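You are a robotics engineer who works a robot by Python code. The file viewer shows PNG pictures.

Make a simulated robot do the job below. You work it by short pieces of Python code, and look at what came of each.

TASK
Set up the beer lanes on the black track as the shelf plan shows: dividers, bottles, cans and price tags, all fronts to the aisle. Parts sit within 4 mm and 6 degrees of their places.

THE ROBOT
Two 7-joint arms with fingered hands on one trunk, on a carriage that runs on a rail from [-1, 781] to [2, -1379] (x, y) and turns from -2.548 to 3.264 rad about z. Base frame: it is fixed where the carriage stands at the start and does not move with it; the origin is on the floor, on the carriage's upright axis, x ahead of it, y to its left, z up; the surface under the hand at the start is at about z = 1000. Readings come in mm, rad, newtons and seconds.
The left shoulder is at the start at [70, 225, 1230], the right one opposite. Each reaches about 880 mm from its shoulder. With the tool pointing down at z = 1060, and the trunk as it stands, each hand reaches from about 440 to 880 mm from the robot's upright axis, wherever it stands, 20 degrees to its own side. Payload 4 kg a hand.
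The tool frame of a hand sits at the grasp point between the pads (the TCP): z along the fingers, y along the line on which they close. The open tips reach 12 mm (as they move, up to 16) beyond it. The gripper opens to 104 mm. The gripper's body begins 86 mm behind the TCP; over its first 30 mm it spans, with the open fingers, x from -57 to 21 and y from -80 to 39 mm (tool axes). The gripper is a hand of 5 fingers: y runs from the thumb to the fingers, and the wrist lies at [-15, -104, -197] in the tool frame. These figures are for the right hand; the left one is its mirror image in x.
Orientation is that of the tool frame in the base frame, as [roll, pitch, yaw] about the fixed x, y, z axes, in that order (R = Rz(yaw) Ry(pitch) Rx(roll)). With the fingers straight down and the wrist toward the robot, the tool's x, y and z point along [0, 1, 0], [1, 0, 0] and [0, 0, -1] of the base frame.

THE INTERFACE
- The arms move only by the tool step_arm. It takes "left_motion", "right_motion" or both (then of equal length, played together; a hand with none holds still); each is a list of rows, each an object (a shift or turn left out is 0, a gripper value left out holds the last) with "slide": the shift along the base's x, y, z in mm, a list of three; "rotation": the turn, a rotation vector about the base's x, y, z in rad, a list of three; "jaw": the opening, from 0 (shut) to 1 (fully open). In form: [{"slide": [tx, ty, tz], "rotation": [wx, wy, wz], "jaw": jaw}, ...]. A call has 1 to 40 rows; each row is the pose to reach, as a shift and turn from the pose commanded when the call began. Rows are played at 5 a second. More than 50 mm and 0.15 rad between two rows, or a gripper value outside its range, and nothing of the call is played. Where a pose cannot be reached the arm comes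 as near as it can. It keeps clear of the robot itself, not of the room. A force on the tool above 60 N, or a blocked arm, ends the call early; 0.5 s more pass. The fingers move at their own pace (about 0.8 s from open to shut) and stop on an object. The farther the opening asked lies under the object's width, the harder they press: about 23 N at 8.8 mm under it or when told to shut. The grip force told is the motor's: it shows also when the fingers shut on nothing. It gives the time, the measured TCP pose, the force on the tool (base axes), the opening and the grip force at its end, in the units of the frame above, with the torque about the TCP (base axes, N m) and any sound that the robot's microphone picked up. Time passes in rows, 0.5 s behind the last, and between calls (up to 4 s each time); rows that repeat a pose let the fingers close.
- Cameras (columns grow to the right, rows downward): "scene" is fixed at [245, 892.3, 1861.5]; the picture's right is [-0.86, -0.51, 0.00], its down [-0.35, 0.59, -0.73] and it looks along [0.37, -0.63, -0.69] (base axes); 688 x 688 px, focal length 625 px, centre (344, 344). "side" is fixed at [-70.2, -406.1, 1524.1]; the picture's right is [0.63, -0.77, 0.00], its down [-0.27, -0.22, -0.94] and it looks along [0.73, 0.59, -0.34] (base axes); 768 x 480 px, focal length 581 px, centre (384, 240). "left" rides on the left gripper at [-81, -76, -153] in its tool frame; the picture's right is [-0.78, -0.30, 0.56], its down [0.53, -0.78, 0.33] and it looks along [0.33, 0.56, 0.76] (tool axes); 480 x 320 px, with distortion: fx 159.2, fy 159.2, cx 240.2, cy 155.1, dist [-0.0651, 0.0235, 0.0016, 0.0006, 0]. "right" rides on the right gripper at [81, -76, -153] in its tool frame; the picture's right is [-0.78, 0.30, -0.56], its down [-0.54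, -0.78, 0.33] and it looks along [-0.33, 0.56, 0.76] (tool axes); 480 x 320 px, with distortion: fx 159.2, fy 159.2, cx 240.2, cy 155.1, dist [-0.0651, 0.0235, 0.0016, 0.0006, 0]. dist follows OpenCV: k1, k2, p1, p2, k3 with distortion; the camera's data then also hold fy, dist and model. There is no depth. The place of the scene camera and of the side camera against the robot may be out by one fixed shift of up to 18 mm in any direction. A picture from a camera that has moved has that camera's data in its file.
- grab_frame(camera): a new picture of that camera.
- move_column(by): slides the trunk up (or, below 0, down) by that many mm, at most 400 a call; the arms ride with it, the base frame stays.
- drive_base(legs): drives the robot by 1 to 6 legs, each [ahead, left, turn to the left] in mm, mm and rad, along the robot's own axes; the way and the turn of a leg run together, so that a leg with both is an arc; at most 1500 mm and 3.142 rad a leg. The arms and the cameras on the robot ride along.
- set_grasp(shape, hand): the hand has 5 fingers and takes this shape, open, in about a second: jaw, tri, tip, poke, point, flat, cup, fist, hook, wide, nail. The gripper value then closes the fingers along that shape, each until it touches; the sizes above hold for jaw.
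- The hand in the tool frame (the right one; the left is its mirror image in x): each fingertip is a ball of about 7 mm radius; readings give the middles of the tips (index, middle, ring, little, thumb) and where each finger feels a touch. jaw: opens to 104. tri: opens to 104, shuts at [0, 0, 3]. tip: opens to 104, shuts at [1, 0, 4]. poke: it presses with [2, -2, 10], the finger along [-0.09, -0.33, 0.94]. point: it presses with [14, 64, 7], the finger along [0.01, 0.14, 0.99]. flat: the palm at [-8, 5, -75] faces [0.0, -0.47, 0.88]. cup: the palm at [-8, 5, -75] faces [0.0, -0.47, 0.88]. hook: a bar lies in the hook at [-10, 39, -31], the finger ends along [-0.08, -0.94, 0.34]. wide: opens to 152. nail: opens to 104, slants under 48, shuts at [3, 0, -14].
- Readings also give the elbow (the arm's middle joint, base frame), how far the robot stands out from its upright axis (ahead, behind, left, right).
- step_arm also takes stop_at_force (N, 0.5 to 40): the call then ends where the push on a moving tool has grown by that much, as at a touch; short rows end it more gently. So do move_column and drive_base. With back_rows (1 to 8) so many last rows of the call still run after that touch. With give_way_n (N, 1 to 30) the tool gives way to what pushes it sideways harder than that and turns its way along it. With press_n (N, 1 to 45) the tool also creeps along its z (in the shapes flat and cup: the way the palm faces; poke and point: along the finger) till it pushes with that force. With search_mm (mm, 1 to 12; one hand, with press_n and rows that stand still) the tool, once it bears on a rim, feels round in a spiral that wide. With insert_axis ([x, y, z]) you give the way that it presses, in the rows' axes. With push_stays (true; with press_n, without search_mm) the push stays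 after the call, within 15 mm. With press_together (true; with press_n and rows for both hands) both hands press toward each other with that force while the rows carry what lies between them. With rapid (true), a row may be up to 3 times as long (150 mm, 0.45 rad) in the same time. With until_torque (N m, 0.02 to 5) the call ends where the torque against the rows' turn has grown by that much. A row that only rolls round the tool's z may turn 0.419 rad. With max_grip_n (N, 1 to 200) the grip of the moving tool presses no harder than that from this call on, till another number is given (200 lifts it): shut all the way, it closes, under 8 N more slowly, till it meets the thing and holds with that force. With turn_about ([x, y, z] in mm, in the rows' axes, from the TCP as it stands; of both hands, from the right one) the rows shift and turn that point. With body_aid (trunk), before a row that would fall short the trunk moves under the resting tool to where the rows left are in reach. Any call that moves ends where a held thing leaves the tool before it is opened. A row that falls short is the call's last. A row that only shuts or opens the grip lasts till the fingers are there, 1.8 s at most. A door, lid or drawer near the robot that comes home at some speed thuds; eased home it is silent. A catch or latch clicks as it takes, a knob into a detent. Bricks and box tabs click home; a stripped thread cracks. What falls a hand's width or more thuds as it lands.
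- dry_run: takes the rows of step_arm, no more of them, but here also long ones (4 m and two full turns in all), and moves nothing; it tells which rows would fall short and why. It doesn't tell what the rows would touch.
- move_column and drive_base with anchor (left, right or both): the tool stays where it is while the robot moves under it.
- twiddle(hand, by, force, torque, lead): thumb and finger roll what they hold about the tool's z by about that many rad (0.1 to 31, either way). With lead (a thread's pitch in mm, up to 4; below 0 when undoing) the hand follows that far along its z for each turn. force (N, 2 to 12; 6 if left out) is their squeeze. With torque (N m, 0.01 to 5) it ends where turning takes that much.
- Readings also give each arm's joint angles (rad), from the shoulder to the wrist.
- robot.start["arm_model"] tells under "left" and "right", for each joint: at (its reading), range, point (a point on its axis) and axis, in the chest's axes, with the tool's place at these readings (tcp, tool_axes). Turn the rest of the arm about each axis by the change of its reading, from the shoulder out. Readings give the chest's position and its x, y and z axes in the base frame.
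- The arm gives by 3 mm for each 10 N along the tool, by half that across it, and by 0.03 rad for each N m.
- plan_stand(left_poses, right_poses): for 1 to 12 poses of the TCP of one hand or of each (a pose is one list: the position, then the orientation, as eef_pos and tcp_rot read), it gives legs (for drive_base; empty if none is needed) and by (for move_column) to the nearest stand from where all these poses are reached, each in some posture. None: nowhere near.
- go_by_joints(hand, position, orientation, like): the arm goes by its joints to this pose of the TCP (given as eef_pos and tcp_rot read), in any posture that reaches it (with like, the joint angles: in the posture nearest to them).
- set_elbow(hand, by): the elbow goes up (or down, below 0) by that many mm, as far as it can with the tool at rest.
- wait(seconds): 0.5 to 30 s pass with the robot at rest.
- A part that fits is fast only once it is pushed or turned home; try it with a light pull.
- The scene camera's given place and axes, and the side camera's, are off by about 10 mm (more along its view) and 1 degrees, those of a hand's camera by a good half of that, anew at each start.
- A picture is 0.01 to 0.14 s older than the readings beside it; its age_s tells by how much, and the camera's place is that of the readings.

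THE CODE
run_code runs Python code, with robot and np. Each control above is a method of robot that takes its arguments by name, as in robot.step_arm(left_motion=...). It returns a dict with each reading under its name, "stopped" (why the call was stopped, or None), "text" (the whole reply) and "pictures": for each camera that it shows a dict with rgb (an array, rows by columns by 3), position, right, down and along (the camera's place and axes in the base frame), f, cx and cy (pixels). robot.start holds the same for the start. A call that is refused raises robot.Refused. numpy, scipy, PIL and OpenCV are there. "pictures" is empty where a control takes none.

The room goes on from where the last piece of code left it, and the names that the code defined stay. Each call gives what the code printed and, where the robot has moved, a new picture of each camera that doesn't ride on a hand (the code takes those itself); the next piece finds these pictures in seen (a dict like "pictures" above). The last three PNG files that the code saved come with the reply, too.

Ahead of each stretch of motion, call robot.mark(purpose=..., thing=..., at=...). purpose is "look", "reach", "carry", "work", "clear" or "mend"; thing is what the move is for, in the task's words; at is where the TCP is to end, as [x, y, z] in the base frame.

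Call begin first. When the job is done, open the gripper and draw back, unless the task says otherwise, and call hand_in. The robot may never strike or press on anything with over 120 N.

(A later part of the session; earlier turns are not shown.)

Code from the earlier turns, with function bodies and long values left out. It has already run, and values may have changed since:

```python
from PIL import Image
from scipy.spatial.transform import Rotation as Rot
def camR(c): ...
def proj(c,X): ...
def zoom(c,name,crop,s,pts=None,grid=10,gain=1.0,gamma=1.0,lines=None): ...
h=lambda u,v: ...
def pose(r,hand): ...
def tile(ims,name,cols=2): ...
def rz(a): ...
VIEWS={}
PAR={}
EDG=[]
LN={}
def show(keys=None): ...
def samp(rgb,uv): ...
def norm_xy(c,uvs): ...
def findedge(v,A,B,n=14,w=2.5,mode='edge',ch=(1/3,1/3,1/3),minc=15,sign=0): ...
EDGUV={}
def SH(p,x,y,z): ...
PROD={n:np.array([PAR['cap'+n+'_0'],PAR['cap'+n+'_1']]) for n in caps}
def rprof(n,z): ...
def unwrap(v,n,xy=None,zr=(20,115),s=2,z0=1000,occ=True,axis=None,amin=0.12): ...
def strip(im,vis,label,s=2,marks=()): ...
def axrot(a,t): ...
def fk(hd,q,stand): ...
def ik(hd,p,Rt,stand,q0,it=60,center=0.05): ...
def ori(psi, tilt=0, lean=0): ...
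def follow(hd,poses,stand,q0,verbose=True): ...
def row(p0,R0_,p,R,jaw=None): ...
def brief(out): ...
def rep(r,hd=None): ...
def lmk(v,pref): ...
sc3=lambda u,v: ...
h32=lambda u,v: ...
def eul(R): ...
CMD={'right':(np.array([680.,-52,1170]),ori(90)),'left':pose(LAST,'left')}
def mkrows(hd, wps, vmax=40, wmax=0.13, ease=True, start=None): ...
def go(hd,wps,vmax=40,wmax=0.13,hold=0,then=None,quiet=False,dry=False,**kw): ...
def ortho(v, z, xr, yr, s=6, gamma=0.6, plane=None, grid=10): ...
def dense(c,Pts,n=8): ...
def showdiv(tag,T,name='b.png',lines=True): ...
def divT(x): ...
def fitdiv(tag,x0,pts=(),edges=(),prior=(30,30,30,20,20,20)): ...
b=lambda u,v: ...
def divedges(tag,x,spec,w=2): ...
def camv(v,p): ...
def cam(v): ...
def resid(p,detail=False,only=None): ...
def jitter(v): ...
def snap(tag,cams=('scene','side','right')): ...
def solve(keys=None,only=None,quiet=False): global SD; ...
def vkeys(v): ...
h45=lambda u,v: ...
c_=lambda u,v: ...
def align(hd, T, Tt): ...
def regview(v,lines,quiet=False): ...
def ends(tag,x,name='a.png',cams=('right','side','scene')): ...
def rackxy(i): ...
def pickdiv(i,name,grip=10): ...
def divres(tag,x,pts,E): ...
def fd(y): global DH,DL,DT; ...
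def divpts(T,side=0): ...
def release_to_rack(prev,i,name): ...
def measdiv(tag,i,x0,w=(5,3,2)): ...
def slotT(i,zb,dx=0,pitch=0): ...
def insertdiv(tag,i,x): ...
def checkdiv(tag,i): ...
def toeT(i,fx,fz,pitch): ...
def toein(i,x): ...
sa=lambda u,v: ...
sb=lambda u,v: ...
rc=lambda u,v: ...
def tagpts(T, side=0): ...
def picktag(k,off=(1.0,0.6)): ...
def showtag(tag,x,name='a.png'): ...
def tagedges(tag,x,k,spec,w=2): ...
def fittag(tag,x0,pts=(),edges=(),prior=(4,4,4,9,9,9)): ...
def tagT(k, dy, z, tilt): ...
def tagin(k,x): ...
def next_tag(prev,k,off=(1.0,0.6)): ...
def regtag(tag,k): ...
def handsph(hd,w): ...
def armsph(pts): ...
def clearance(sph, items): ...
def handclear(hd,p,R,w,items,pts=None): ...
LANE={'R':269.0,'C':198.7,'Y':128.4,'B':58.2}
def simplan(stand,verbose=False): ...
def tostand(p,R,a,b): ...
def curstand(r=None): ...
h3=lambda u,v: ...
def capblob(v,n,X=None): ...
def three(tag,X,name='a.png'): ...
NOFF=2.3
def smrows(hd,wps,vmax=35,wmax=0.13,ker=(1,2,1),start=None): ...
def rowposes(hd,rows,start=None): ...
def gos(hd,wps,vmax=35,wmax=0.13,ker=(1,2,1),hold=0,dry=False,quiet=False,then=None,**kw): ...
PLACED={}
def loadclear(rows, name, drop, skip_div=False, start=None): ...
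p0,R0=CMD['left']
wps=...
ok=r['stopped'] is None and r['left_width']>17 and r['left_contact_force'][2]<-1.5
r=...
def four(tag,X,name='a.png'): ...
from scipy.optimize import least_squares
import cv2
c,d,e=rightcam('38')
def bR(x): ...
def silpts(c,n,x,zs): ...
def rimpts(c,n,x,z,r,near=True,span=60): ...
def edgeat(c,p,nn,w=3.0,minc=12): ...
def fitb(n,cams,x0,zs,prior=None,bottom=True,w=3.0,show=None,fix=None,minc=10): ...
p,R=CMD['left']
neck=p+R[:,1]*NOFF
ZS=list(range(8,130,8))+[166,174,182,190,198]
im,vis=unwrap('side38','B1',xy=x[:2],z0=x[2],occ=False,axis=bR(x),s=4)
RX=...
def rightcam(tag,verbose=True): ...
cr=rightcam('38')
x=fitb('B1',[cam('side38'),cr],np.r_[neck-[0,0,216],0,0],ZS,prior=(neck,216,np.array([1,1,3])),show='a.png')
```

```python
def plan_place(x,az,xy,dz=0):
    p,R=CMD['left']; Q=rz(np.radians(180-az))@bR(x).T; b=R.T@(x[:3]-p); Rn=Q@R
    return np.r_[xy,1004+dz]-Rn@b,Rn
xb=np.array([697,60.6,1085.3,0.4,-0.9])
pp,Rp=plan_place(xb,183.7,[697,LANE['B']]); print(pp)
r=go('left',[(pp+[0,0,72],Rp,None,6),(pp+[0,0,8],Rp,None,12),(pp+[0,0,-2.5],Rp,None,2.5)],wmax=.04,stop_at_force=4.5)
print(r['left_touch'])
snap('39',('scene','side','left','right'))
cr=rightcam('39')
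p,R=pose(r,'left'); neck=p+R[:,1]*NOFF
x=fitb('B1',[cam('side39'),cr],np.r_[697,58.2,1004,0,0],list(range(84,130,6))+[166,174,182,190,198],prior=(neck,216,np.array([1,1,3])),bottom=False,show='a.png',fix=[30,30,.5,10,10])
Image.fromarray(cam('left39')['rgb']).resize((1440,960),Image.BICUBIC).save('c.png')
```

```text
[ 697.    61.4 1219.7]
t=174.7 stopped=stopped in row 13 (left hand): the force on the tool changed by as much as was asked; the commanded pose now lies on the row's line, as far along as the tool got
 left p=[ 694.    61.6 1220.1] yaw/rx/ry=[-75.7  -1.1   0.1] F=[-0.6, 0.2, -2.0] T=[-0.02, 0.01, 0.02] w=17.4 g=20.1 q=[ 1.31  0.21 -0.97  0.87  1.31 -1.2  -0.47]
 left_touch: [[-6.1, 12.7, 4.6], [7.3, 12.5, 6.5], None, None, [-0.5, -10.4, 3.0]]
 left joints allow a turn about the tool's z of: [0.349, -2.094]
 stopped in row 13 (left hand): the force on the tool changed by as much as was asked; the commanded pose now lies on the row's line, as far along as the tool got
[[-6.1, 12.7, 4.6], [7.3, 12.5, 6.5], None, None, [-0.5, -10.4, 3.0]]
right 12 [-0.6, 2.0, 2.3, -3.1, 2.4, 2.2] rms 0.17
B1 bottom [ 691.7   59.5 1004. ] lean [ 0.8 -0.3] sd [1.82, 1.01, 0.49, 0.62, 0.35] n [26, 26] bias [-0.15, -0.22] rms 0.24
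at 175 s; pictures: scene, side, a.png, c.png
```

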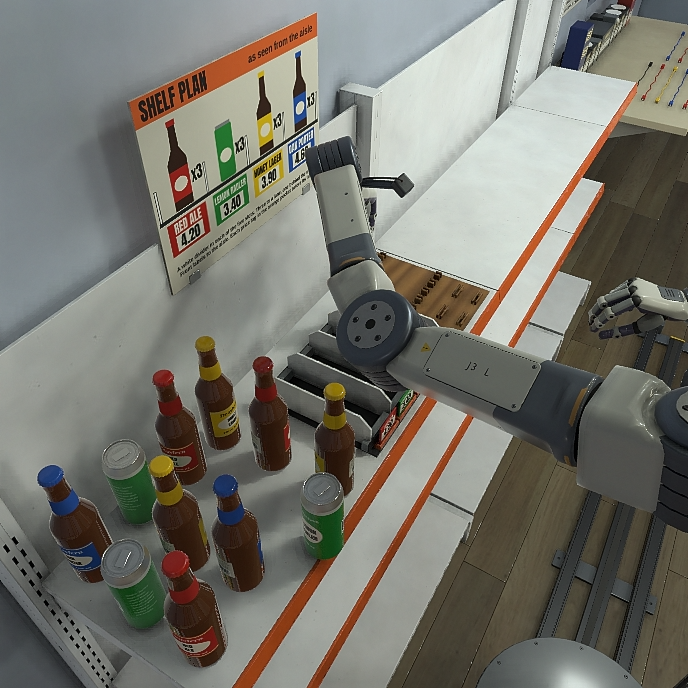

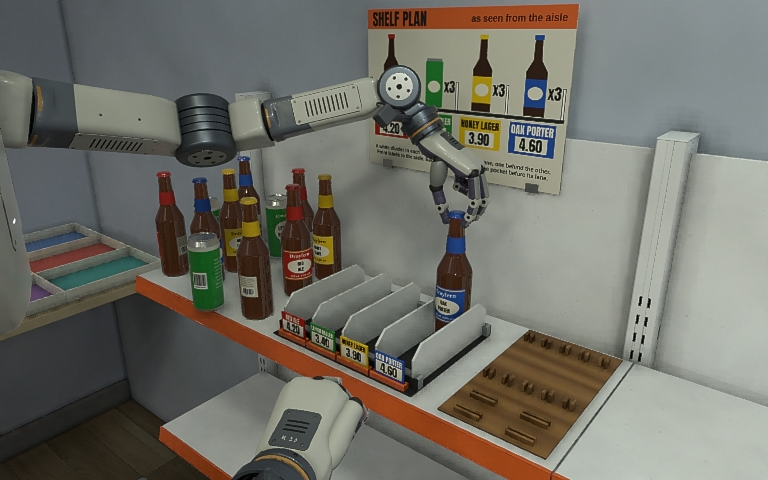

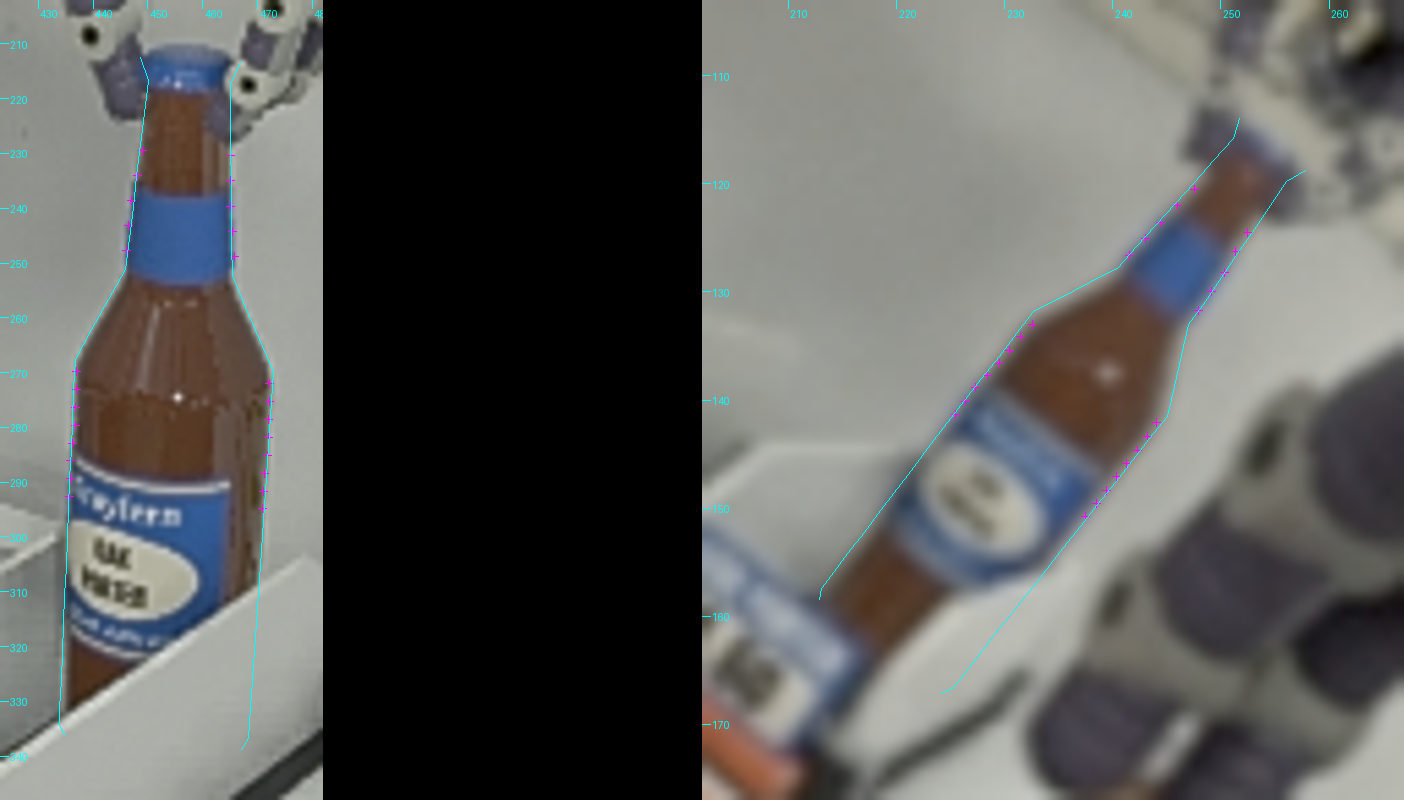

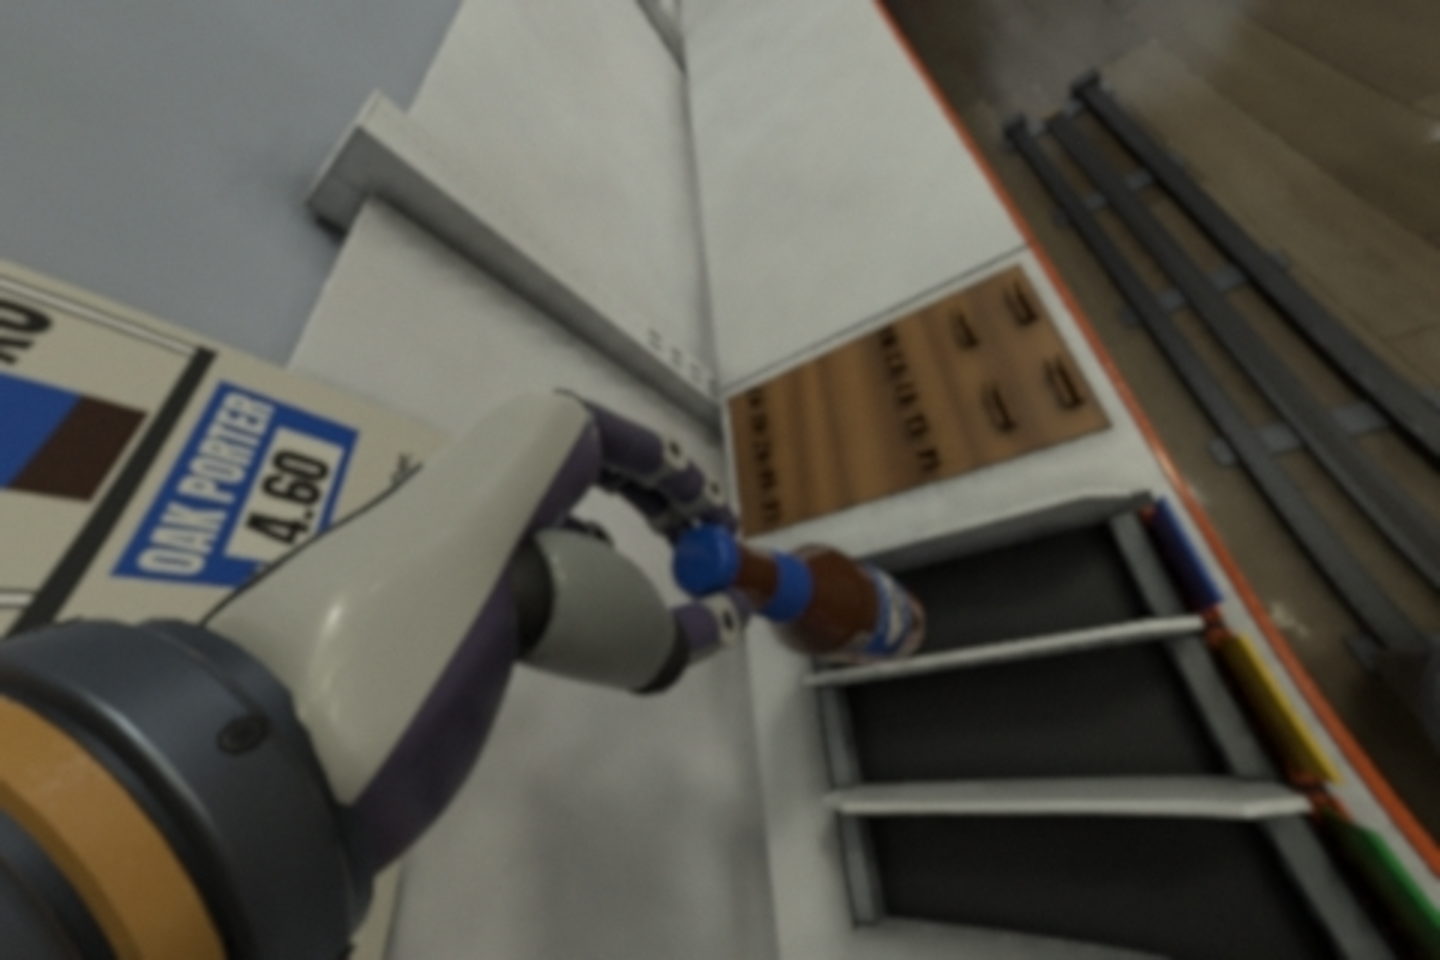

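```python
print({k:[a.round(1).tolist() for a in f(PAR)] for k,f in LN.items()})
print([(e[0],e[1]) for e in EDG if e[0].startswith('left') or e[0]=='right33'])
```

```text
{'front': [[497.9, -200.0, 999.6], [498.4, 750.0, 999.6]], 'front2': [[494.8, -200.0, 965.0], [495.3, 750.0, 965.0]], 'matL': [[547.0, 316.8, 1002.7], [727.0, 316.5, 1002.7]], 'matR': [[546.6, 11.4, 1002.7], [726.6, 11.1, 1002.7]], 'matF': [[509.9, 14.1, 1002.7], [510.4, 314.1, 1002.7]], 'footB': [[732.7, 23.8, 1002.7], [733.1, 303.8, 1002.7]], 'trayF': [[510.1, -33.5, 1001.2], [510.0, -198.3, 1001.2]], 'trayL': [[510.1, -33.5, 1001.2], [805.7, -33.8, 1001.2]], 'trayR': [[510.0, -198.3, 1001.2], [805.5, -198.5, 1001.2]], 'dT0': [[613.1, -52.3, 1068.9], [782.1, -52.4, 1068.9]], 'dT1': [[613.1, -84.1, 1068.9], [782.1, -84.3, 1068.9]], 'dT2': [[613.0, -116.0, 1068.9], [782.0, -116.2, 1068.9]], 'dT3': [[613.0, -147.9, 1068.9], [782.0, -148.0, 1068.9]], 'dT4': [[613.0, -179.7, 1068.9], [782.0, -179.9, 1068.9]], 'sgT': [[848.6, 373.6, 1545.2], [848.4, -46.2, 1545.2]], 'sgB': [[848.6, 373.6, 1244.0], [848.4, -46.2, 1244.0]], 'sgL': [[848.6, 373.6, 1545.2], [848.6, 373.6, 1244.0]], 'sgR': [[848.4, -46.2, 1545.2], [848.4, -46.2, 1244.0]], 'frontb': [[497.9, -200.0, 999.6], [498.4, 750.0, 999.6]], 'rFi': [[540.5, 24.1, 1023.0], [540.9, 304.1, 1023.0]], 'rFo': [[528.3, 24.1, 1023.0], [528.7, 304.1, 1023.0]], 'rBo': [[744.9, 23.8, 1023.0], [745.3, 303.8, 1023.0]], 'rBi': [[732.7, 23.8, 1023.0], [733.1, 303.8, 1023.0]], 'sd0': [[551.8, 304.2, 1068.5], [719.8, 304.2, 1068.5]], 'sd1': [[551.7, 233.8, 1068.5], [719.7, 233.8, 1068.5]], 'sd2': [[551.6, 163.5, 1068.5], [719.6, 163.5, 1068.5]], 'sd3': [[551.5, 93.2, 1068.5], [719.5, 93.2, 1068.5]], 'sd4': [[551.4, 22.9, 1068.5], [719.4, 22.9, 1068.5]]}
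[('left0', 'front'), ('left0', 'matL'), ('left33', 'front'), ('left33', 'sd0'), ('left33', 'sd1'), ('left33', 'sd2'), ('right33', 'front'), ('right33', 'sgT'), ('left34', 'front')]
at 175 s; pictures: none, as the robot has not moved
```

```python
def showlines(v,names,crop,s,name,extra=()):
    c=cam(v); L=[]
    for n in names:
        A,B=LN[n](PAR); L.append(proj(c,A+(B-A)*np.linspace(0,1,12)[:,None]))
    L+=[proj(c,e) for e in extra]
    pts=[EDGUV[(v,n)] for n in names if (v,n) in EDGUV]
    return zoom(c,name,crop,s,lines=L,gamma=.6,pts=np.concatenate(pts) if pts else None)
regview('left39',[('front',0.02,0.55,{}),('sd1',.05,.95,dict(mode='ridge')),('sd2',.05,.95,dict(mode='ridge')),('sd3',.05,.95,dict(mode='ridge'))])
ex=[rimpts(cam('left39'),'B1',np.r_[xx,58.5,1004,0,0],3.5,30,span=90) for xx in (697,)]
showlines('left39',['front','rFi','rBi','rBo','sd1','sd2','sd3','sd4'],(250,150,440,290),8,'a.png',ex)
```

```text
no edge left39 sd1
no edge left39 sd2
no edge left39 sd3
no edge left39 sd1
no edge left39 sd2
no edge left39 sd3
left39 [np.float64(0.4), np.float64(-0.0), np.float64(-0.1), np.float64(-0.2), np.float64(-0.4), np.float64(-0.6)] [('front', np.float64(0.0), np.float64(0.19))]
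at 175 s; pictures: a.png
```

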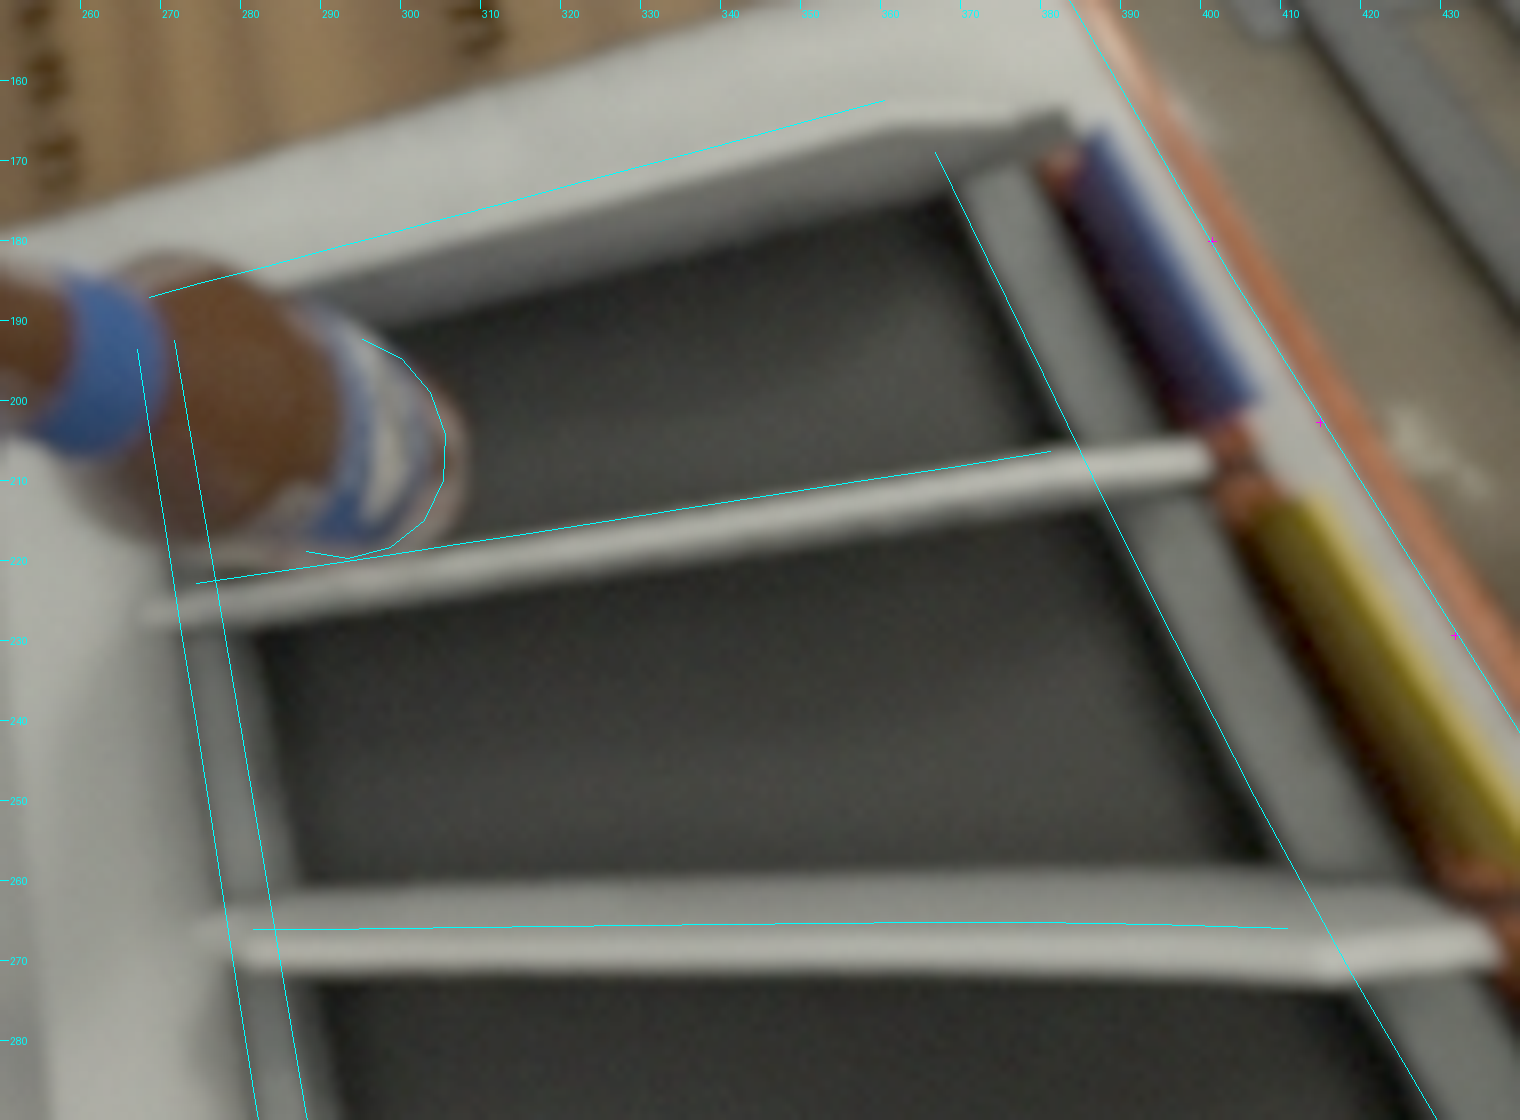

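```python
def regcam(c0,lines,sig=(6,15),iters=3,verbose=True,w0=5):
    # free registration of one picture to known lines; lines: (name,t0,t1,kw)
    def mk(y):
        c=dict(c0); Q=Rot.from_rotvec(y[3:]/1000).as_matrix(); c['position']=c0['position']+y[:3]
        for k in('right','down','along'): c[k]=Q@np.array(c0[k])
        return c
    y=np.zeros(6); global cam
    cam0=cam
    for it in range(iters):
        c=mk(y); obs=[]
        try:
            cam=lambda v:c
            for n,t0,t1,kw in lines:
                A,B=LN[n](PAR); uv=findedge('x',A+(B-A)*t0,A+(B-A)*t1,**dict(dict(w=w0 if it==0 else 3),**kw))
                if len(uv)>=3: obs.append((n,A,B,norm_xy(c,uv)))
        finally: cam=cam0
        def res(y):
            c=mk(y); Rm=camR(c); o=[]
            for n,A,B,q in obs:
                l=np.cross(Rm@(A-c['position']),Rm@(B-c['position'])); l/=np.hypot(l[0],l[1])
                o.append((np.c_[q[:,:2],np.ones(len(q))]@l)*c['f']/.4)
            return np.r_[np.concatenate(o),y[:3]/sig[0],y[3:]/sig[1]]
        S=least_squares(res,y,loss='soft_l1'); y=S.x
    if verbose:
        k=0; s=[]
        for n,A,B,q in obs: s.append('%s %d %.2f'%(n,len(q),S.fun[k:k+len(q)].mean()*.4)); k+=len(q)
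        print('reg',y.round(1).tolist(),s)
    return mk(y)
cl=regcam(cam('left39'),[('front',0.02,0.55,{}),('sd3',.05,.8,dict(mode='ridge',minc=8)),('sd2',.05,.95,dict(mode='ridge',minc=8)),('sd1',.05,.95,dict(mode='ridge',minc=8)),('rFi',.05,.7,{}),('rBo',.3,.7,dict(minc=8))])
def overl(c,names,crop,s,name,extra=()):
    L=[]
    for n in names:
        A,B=LN[n](PAR); L.append(proj(c,A+(B-A)*np.linspace(0,1,12)[:,None]))
    return zoom(c,name,crop,s,lines=L+[proj(c,e) for e in extra],gamma=.6)
ex=[rimpts(cl,'B1',np.r_[xx,58.5,1004,0,0],3.5,30,span=90) for xx in (697,)]
overl(cl,['front','rFi','rFo','rBi','rBo','sd1','sd2','sd3','sd4'],(250,150,440,290),8,'a.png',ex)
```

```text
reg [7.9, -0.4, -5.1, -10.4, 22.8, 0.0] ['front 10 0.03', 'sd3 14 -0.29', 'sd2 14 0.18', 'rFi 12 -0.09', 'rBo 13 0.05']
at 175 s; pictures: a.png
```

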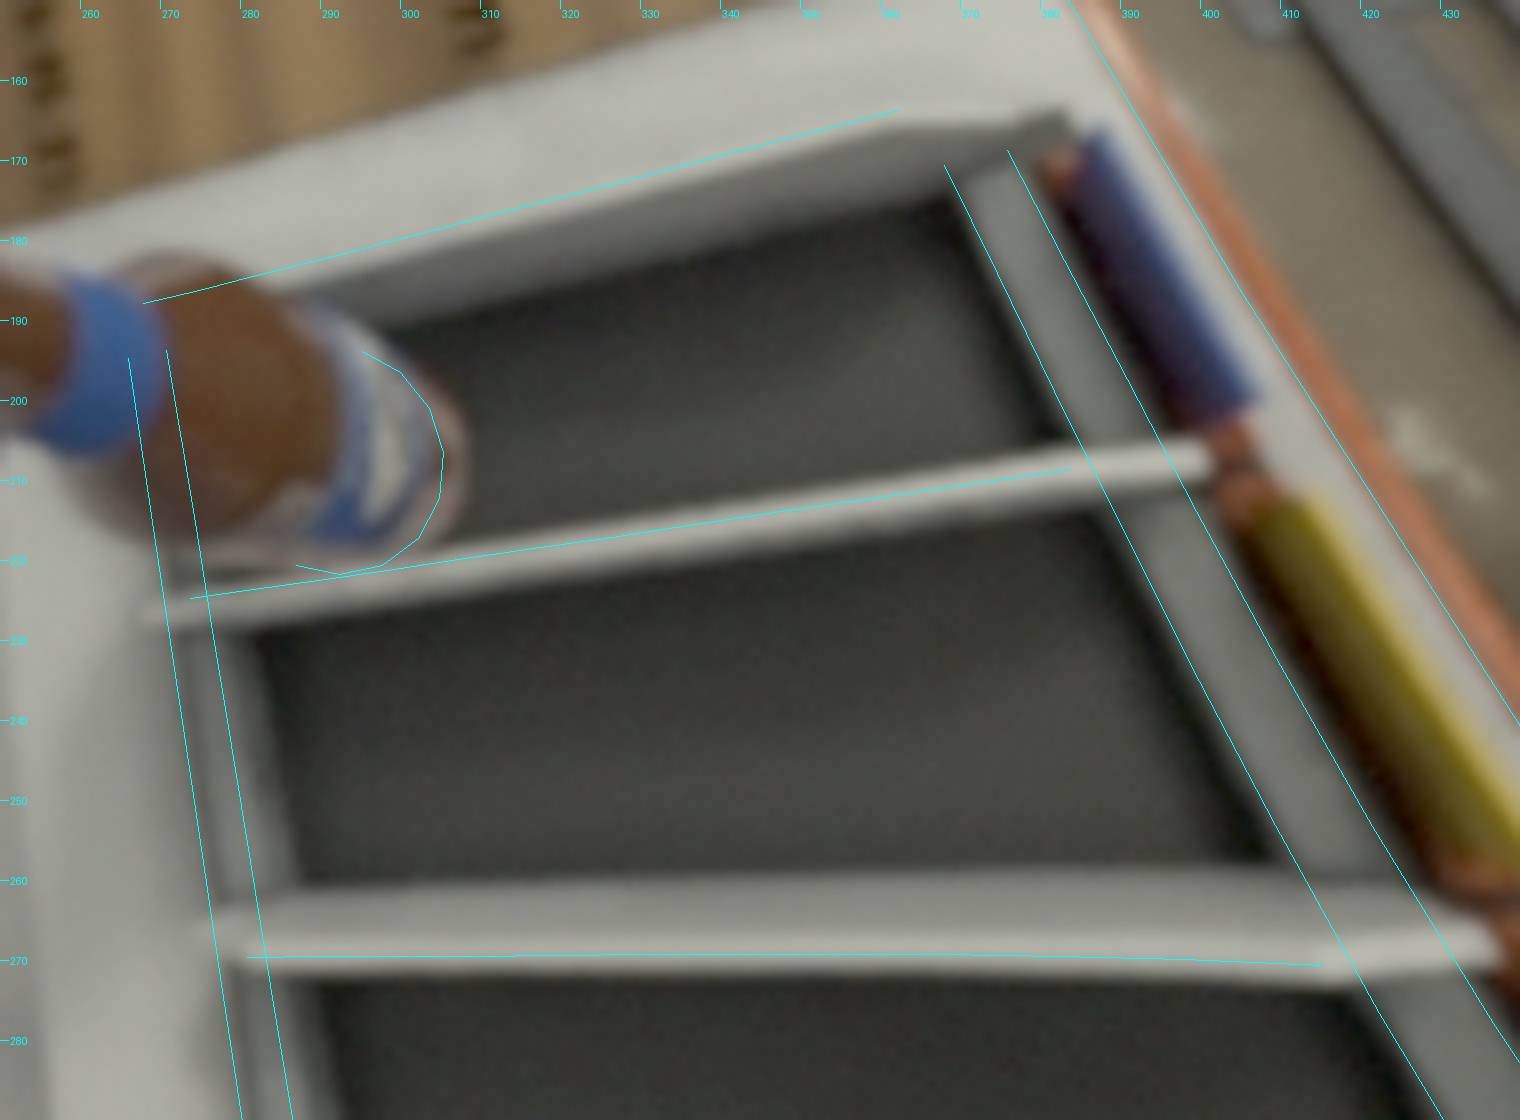

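```python
cl=regcam(cam('left39'),[('front',0.02,0.55,{}),('sd3',.05,.8,dict(mode='ridge',minc=8)),('sd2',.05,.95,dict(mode='ridge',minc=8)),('rFi',.05,.7,{}),('footB',.33,.47,dict(minc=8))])
ex=[rimpts(cl,'B1',np.r_[xx,58.5,1004,0,0],3.5,30,span=90) for xx in (697,692)]
overl(cl,['front','rFi','rFo','rBi','rBo','footB','sd1','sd2','sd3','sd4'],(250,150,440,290),8,'a.png',ex)
# side camera: cap outline for two depths
c=cam('side39'); L=[]
for xx,yy in((697,60.5),(693,58)):
    a=np.radians(np.arange(0,361,15))
    for z in(1224,1231): L.append(proj(c,np.c_[xx+14.5*np.cos(a),yy+14.5*np.sin(a),z+0*a]))
tile([zoom(c,None,(440,200,475,230),24,lines=L[:2],gamma=.7),zoom(c,None,(440,200,475,230),24,lines=L[2:],gamma=.7)],'b.png')
```

```text
reg [8.1, -3.2, -5.0, -1.0, 23.2, -2.0] ['front 10 0.03', 'sd3 14 -0.24', 'sd2 14 0.18', 'rFi 12 -0.03', 'footB 14 0.48']
at 175 s; pictures: a.png, b.png
```

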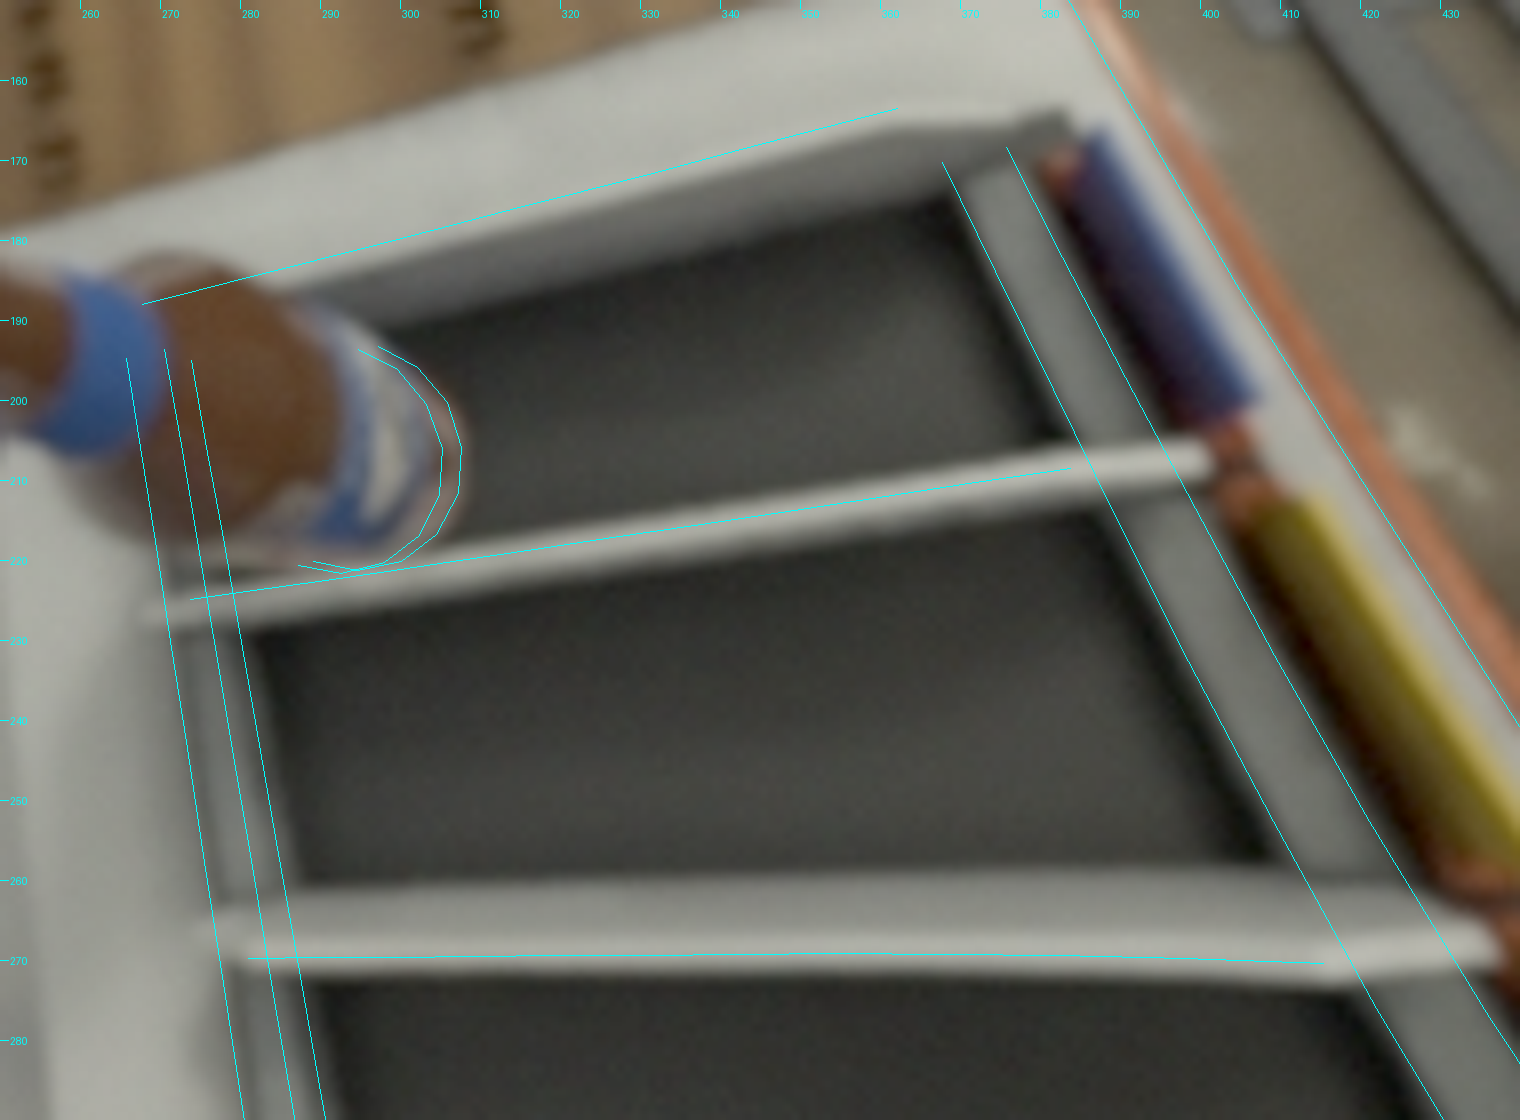

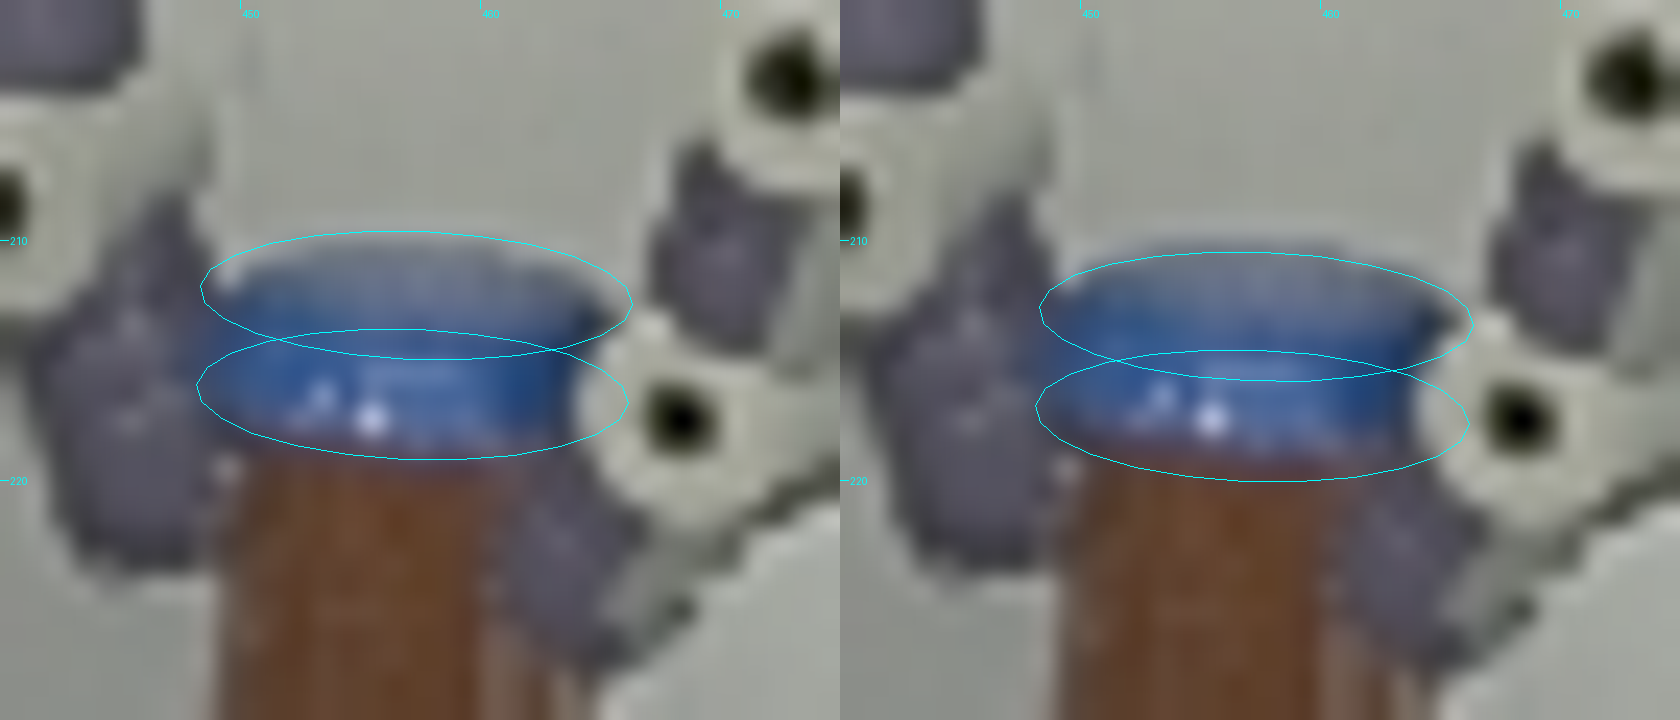

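```python
CMD['left']=(np.r_[pp[:2],1219.5],Rp); p0=CMD['left'][0]
r=go('left',[(p0+[1,0,3],Rp,None,3.5),(p0+[5.2,-.7,3],Rp,None,4.5),(p0+[5.2,-.7,-0.7],Rp,None,2)],hold=1)
snap('40',('scene','side','left','right'))
cr=rightcam('40')
p,R=CMD['left']; neck=p+R[:,1]*NOFF
x=fitb('B1',[cam('side40'),cr],np.r_[697,58.2,1004,0,0],list(range(84,130,6))+[166,174,182,190,198],prior=(neck,216,np.array([1.5,1.5,3])),bottom=False,fix=[30,30,.5,10,10])
cl=regcam(cam('left40'),[('front',0.02,0.55,{}),('sd3',.05,.8,dict(mode='ridge',minc=8)),('sd2',.05,.95,dict(mode='ridge',minc=8)),('rFi',.05,.7,{}),('footB',.33,.47,dict(minc=8))])
ex=[rimpts(cl,'B1',np.r_[xx,58.5,1004,0,0],3.5,30,span=90) for xx in (697,692)]
overl(cl,['front','rFi','rFo','rBi','rBo','footB','sd1','sd2','sd3','sd4'],(250,150,440,290),8,'a.png',ex)
```

```text
t=176.2 stopped=None
 left p=[ 700.5   61.9 1220.7] yaw/rx/ry=[-75.7  -1.   -0. ] F=[0.2, 0.8, -1.1] T=[-0.01, -0.02, 0.03] w=17.4 g=19.9 q=[ 1.32  0.19 -0.97  0.83  1.31 -1.19 -0.5 ]
 left_touch: [[-5.6, 13.5, 3.6], [6.7, 13.8, 5.9], None, None, [0.7, -9.7, 3.1]]
 left joints allow a turn about the tool's z of: [0.349, -2.094]
right 10 [-0.6, 2.8, 2.1, -4.3, 1.7, 1.7] rms 0.21
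B1 bottom [ 698.2   58.7 1004. ] lean [ 0.8 -0. ] sd [2.18, 1.17, 0.5, 0.82, 0.44] n [26, 26] bias [-0.08, -0.21] rms 0.23
reg [7.7, -1.6, -4.0, -1.8, 16.5, -3.1] ['front 10 0.08', 'sd3 14 -0.04', 'sd2 14 0.05', 'rFi 12 -0.07', 'footB 14 0.19']
at 176 s; pictures: scene, side, a.png
```

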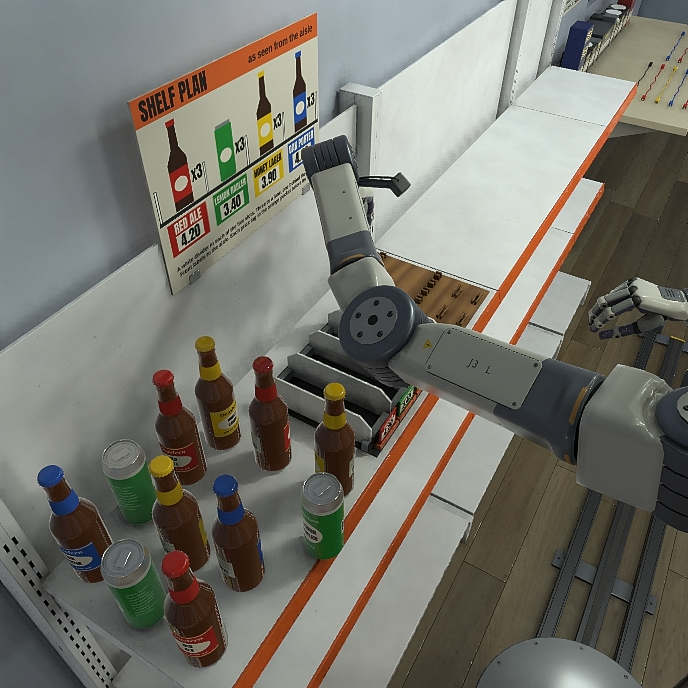

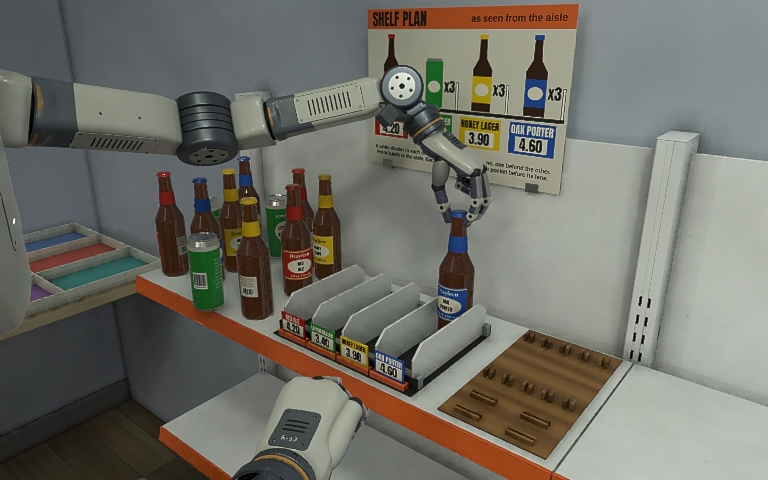

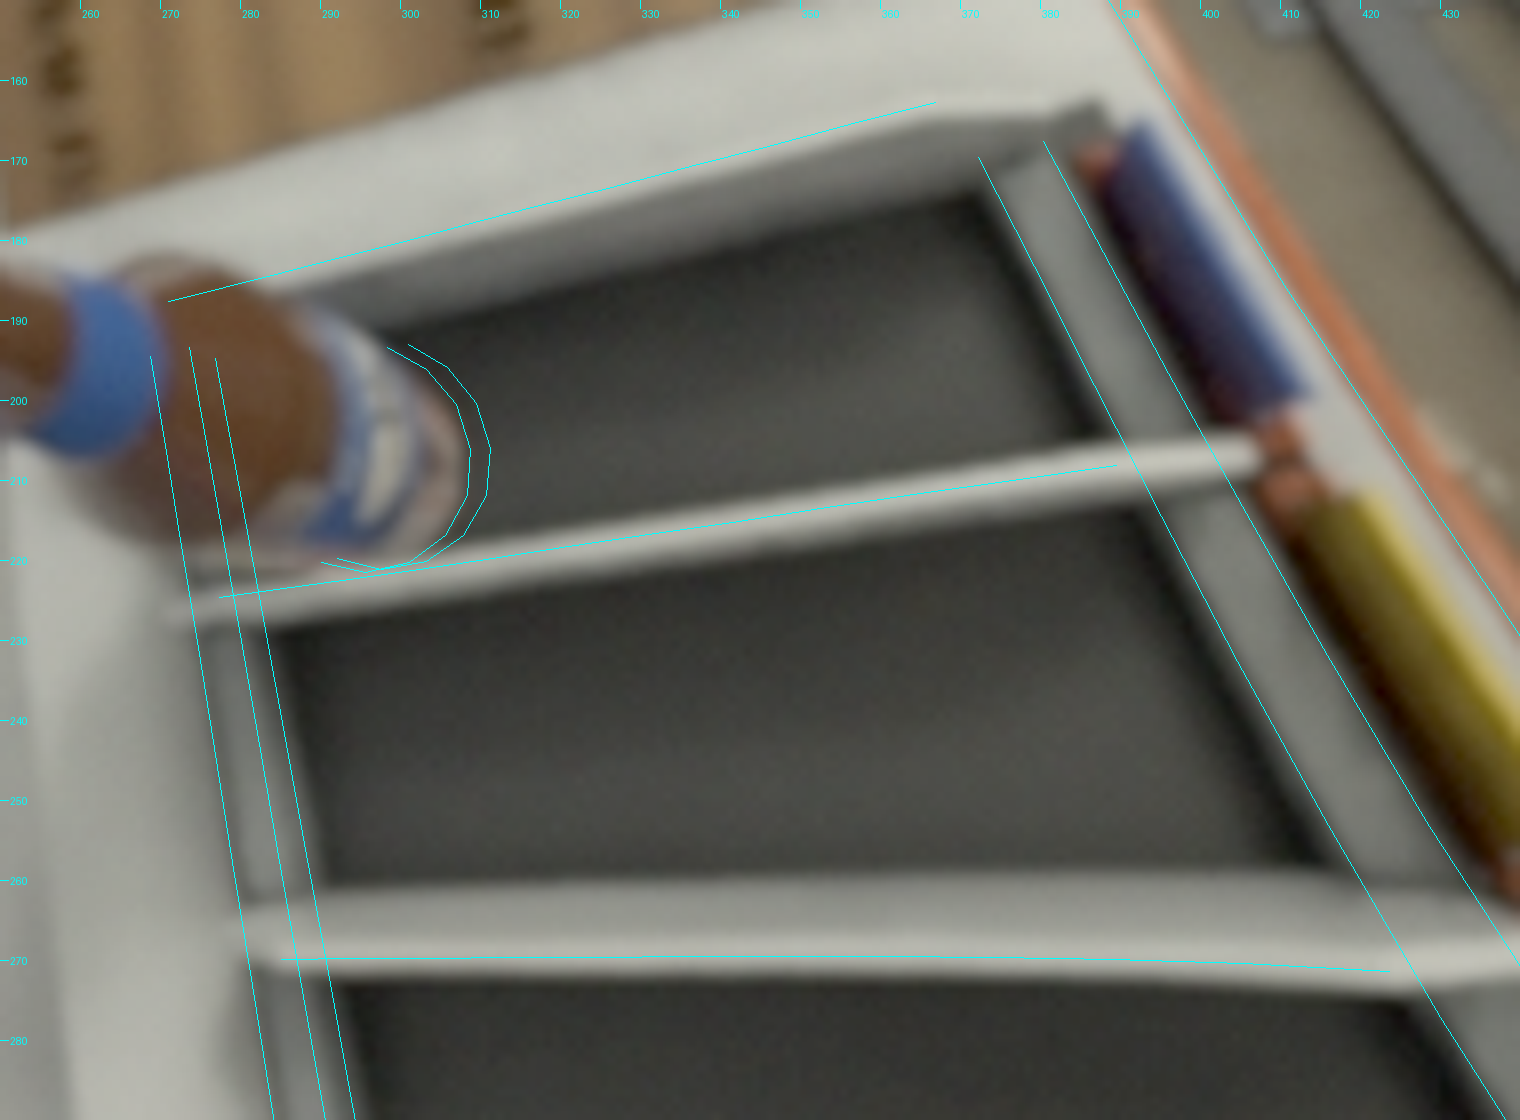

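```python
def release(j=0.42):
    p,R=CMD['left']; return go('left',[(p,R,j)],quiet=True)
def reach_b(n,psi,via=(),zt=1290,thing=None,dry=False):
    p0,R0=CMD['left']; R=ori(psi); p=np.r_[PROD[n],1216]-R[:,1]*NOFF
    d=p[:2]-p0[:2]; d/=np.linalg.norm(d)
    wps=[(p0+[0,0,40],R0,None,22),(np.r_[p0[:2]+d*25,zt],R0)]+list(via)+[(np.r_[p[:2]-d*25,zt],R),(p+[0,0,50],R,None,25),(p+[0,0,22],R,None,16),(p,R,None,12)]
    if not dry: robot.mark(purpose='reach',thing=thing,at=p.tolist())
    return gos('left',wps,vmax=45,wmax=.14,ker=(1,2,1),hold=1,dry=dry)
CMD['left']=(CMD['left'][0]+[-1.3,.6,0],CMD['left'][1])
PROD['B1']=np.array([698.3,58.5]); PLACED['B1']=1
rows=reach_b('B2',5,dry=True)
robot.mark(purpose='clear',thing='first Oak Porter bottle',at=(CMD['left'][0]+[0,0,45]).tolist())
r=release(); print(r['left_width'],r['left_contact_force'])
if r['left_width']>38:
    r=reach_b('B2',5,thing='second Oak Porter bottle')
snap('41',('scene','side','left','right'))
three('41',np.r_[PROD['B2'],1216])
```

```text
22 every row is in reach
left fingertips at the last pose, as now bent (base frame): [[592.0, 586.0, 1212.0], [590.0, 604.0, 1213.0], [568.0, 617.0, 1281.0], [566.0, 629.0, 1285.0], [560.0, 591.0, 1213.0]]
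42.4 [0.5, -0.2, 1.0]
t=183.7 stopped=None
 left p=[ 576.3  592.2 1215.2] yaw/rx/ry=[ 4.9 -0.4 -0.3] F=[0.6, -0.2, -0.7] T=[0.01, 0.02, 0.03] w=42.4 g=0.0 q=[ 0.84  1.8  -1.01  2.13  1.06 -0.95  1.04]
 left joints allow a turn about the tool's z of: [3.665, -1.222]
at 184 s; pictures: scene, side, a.png
```

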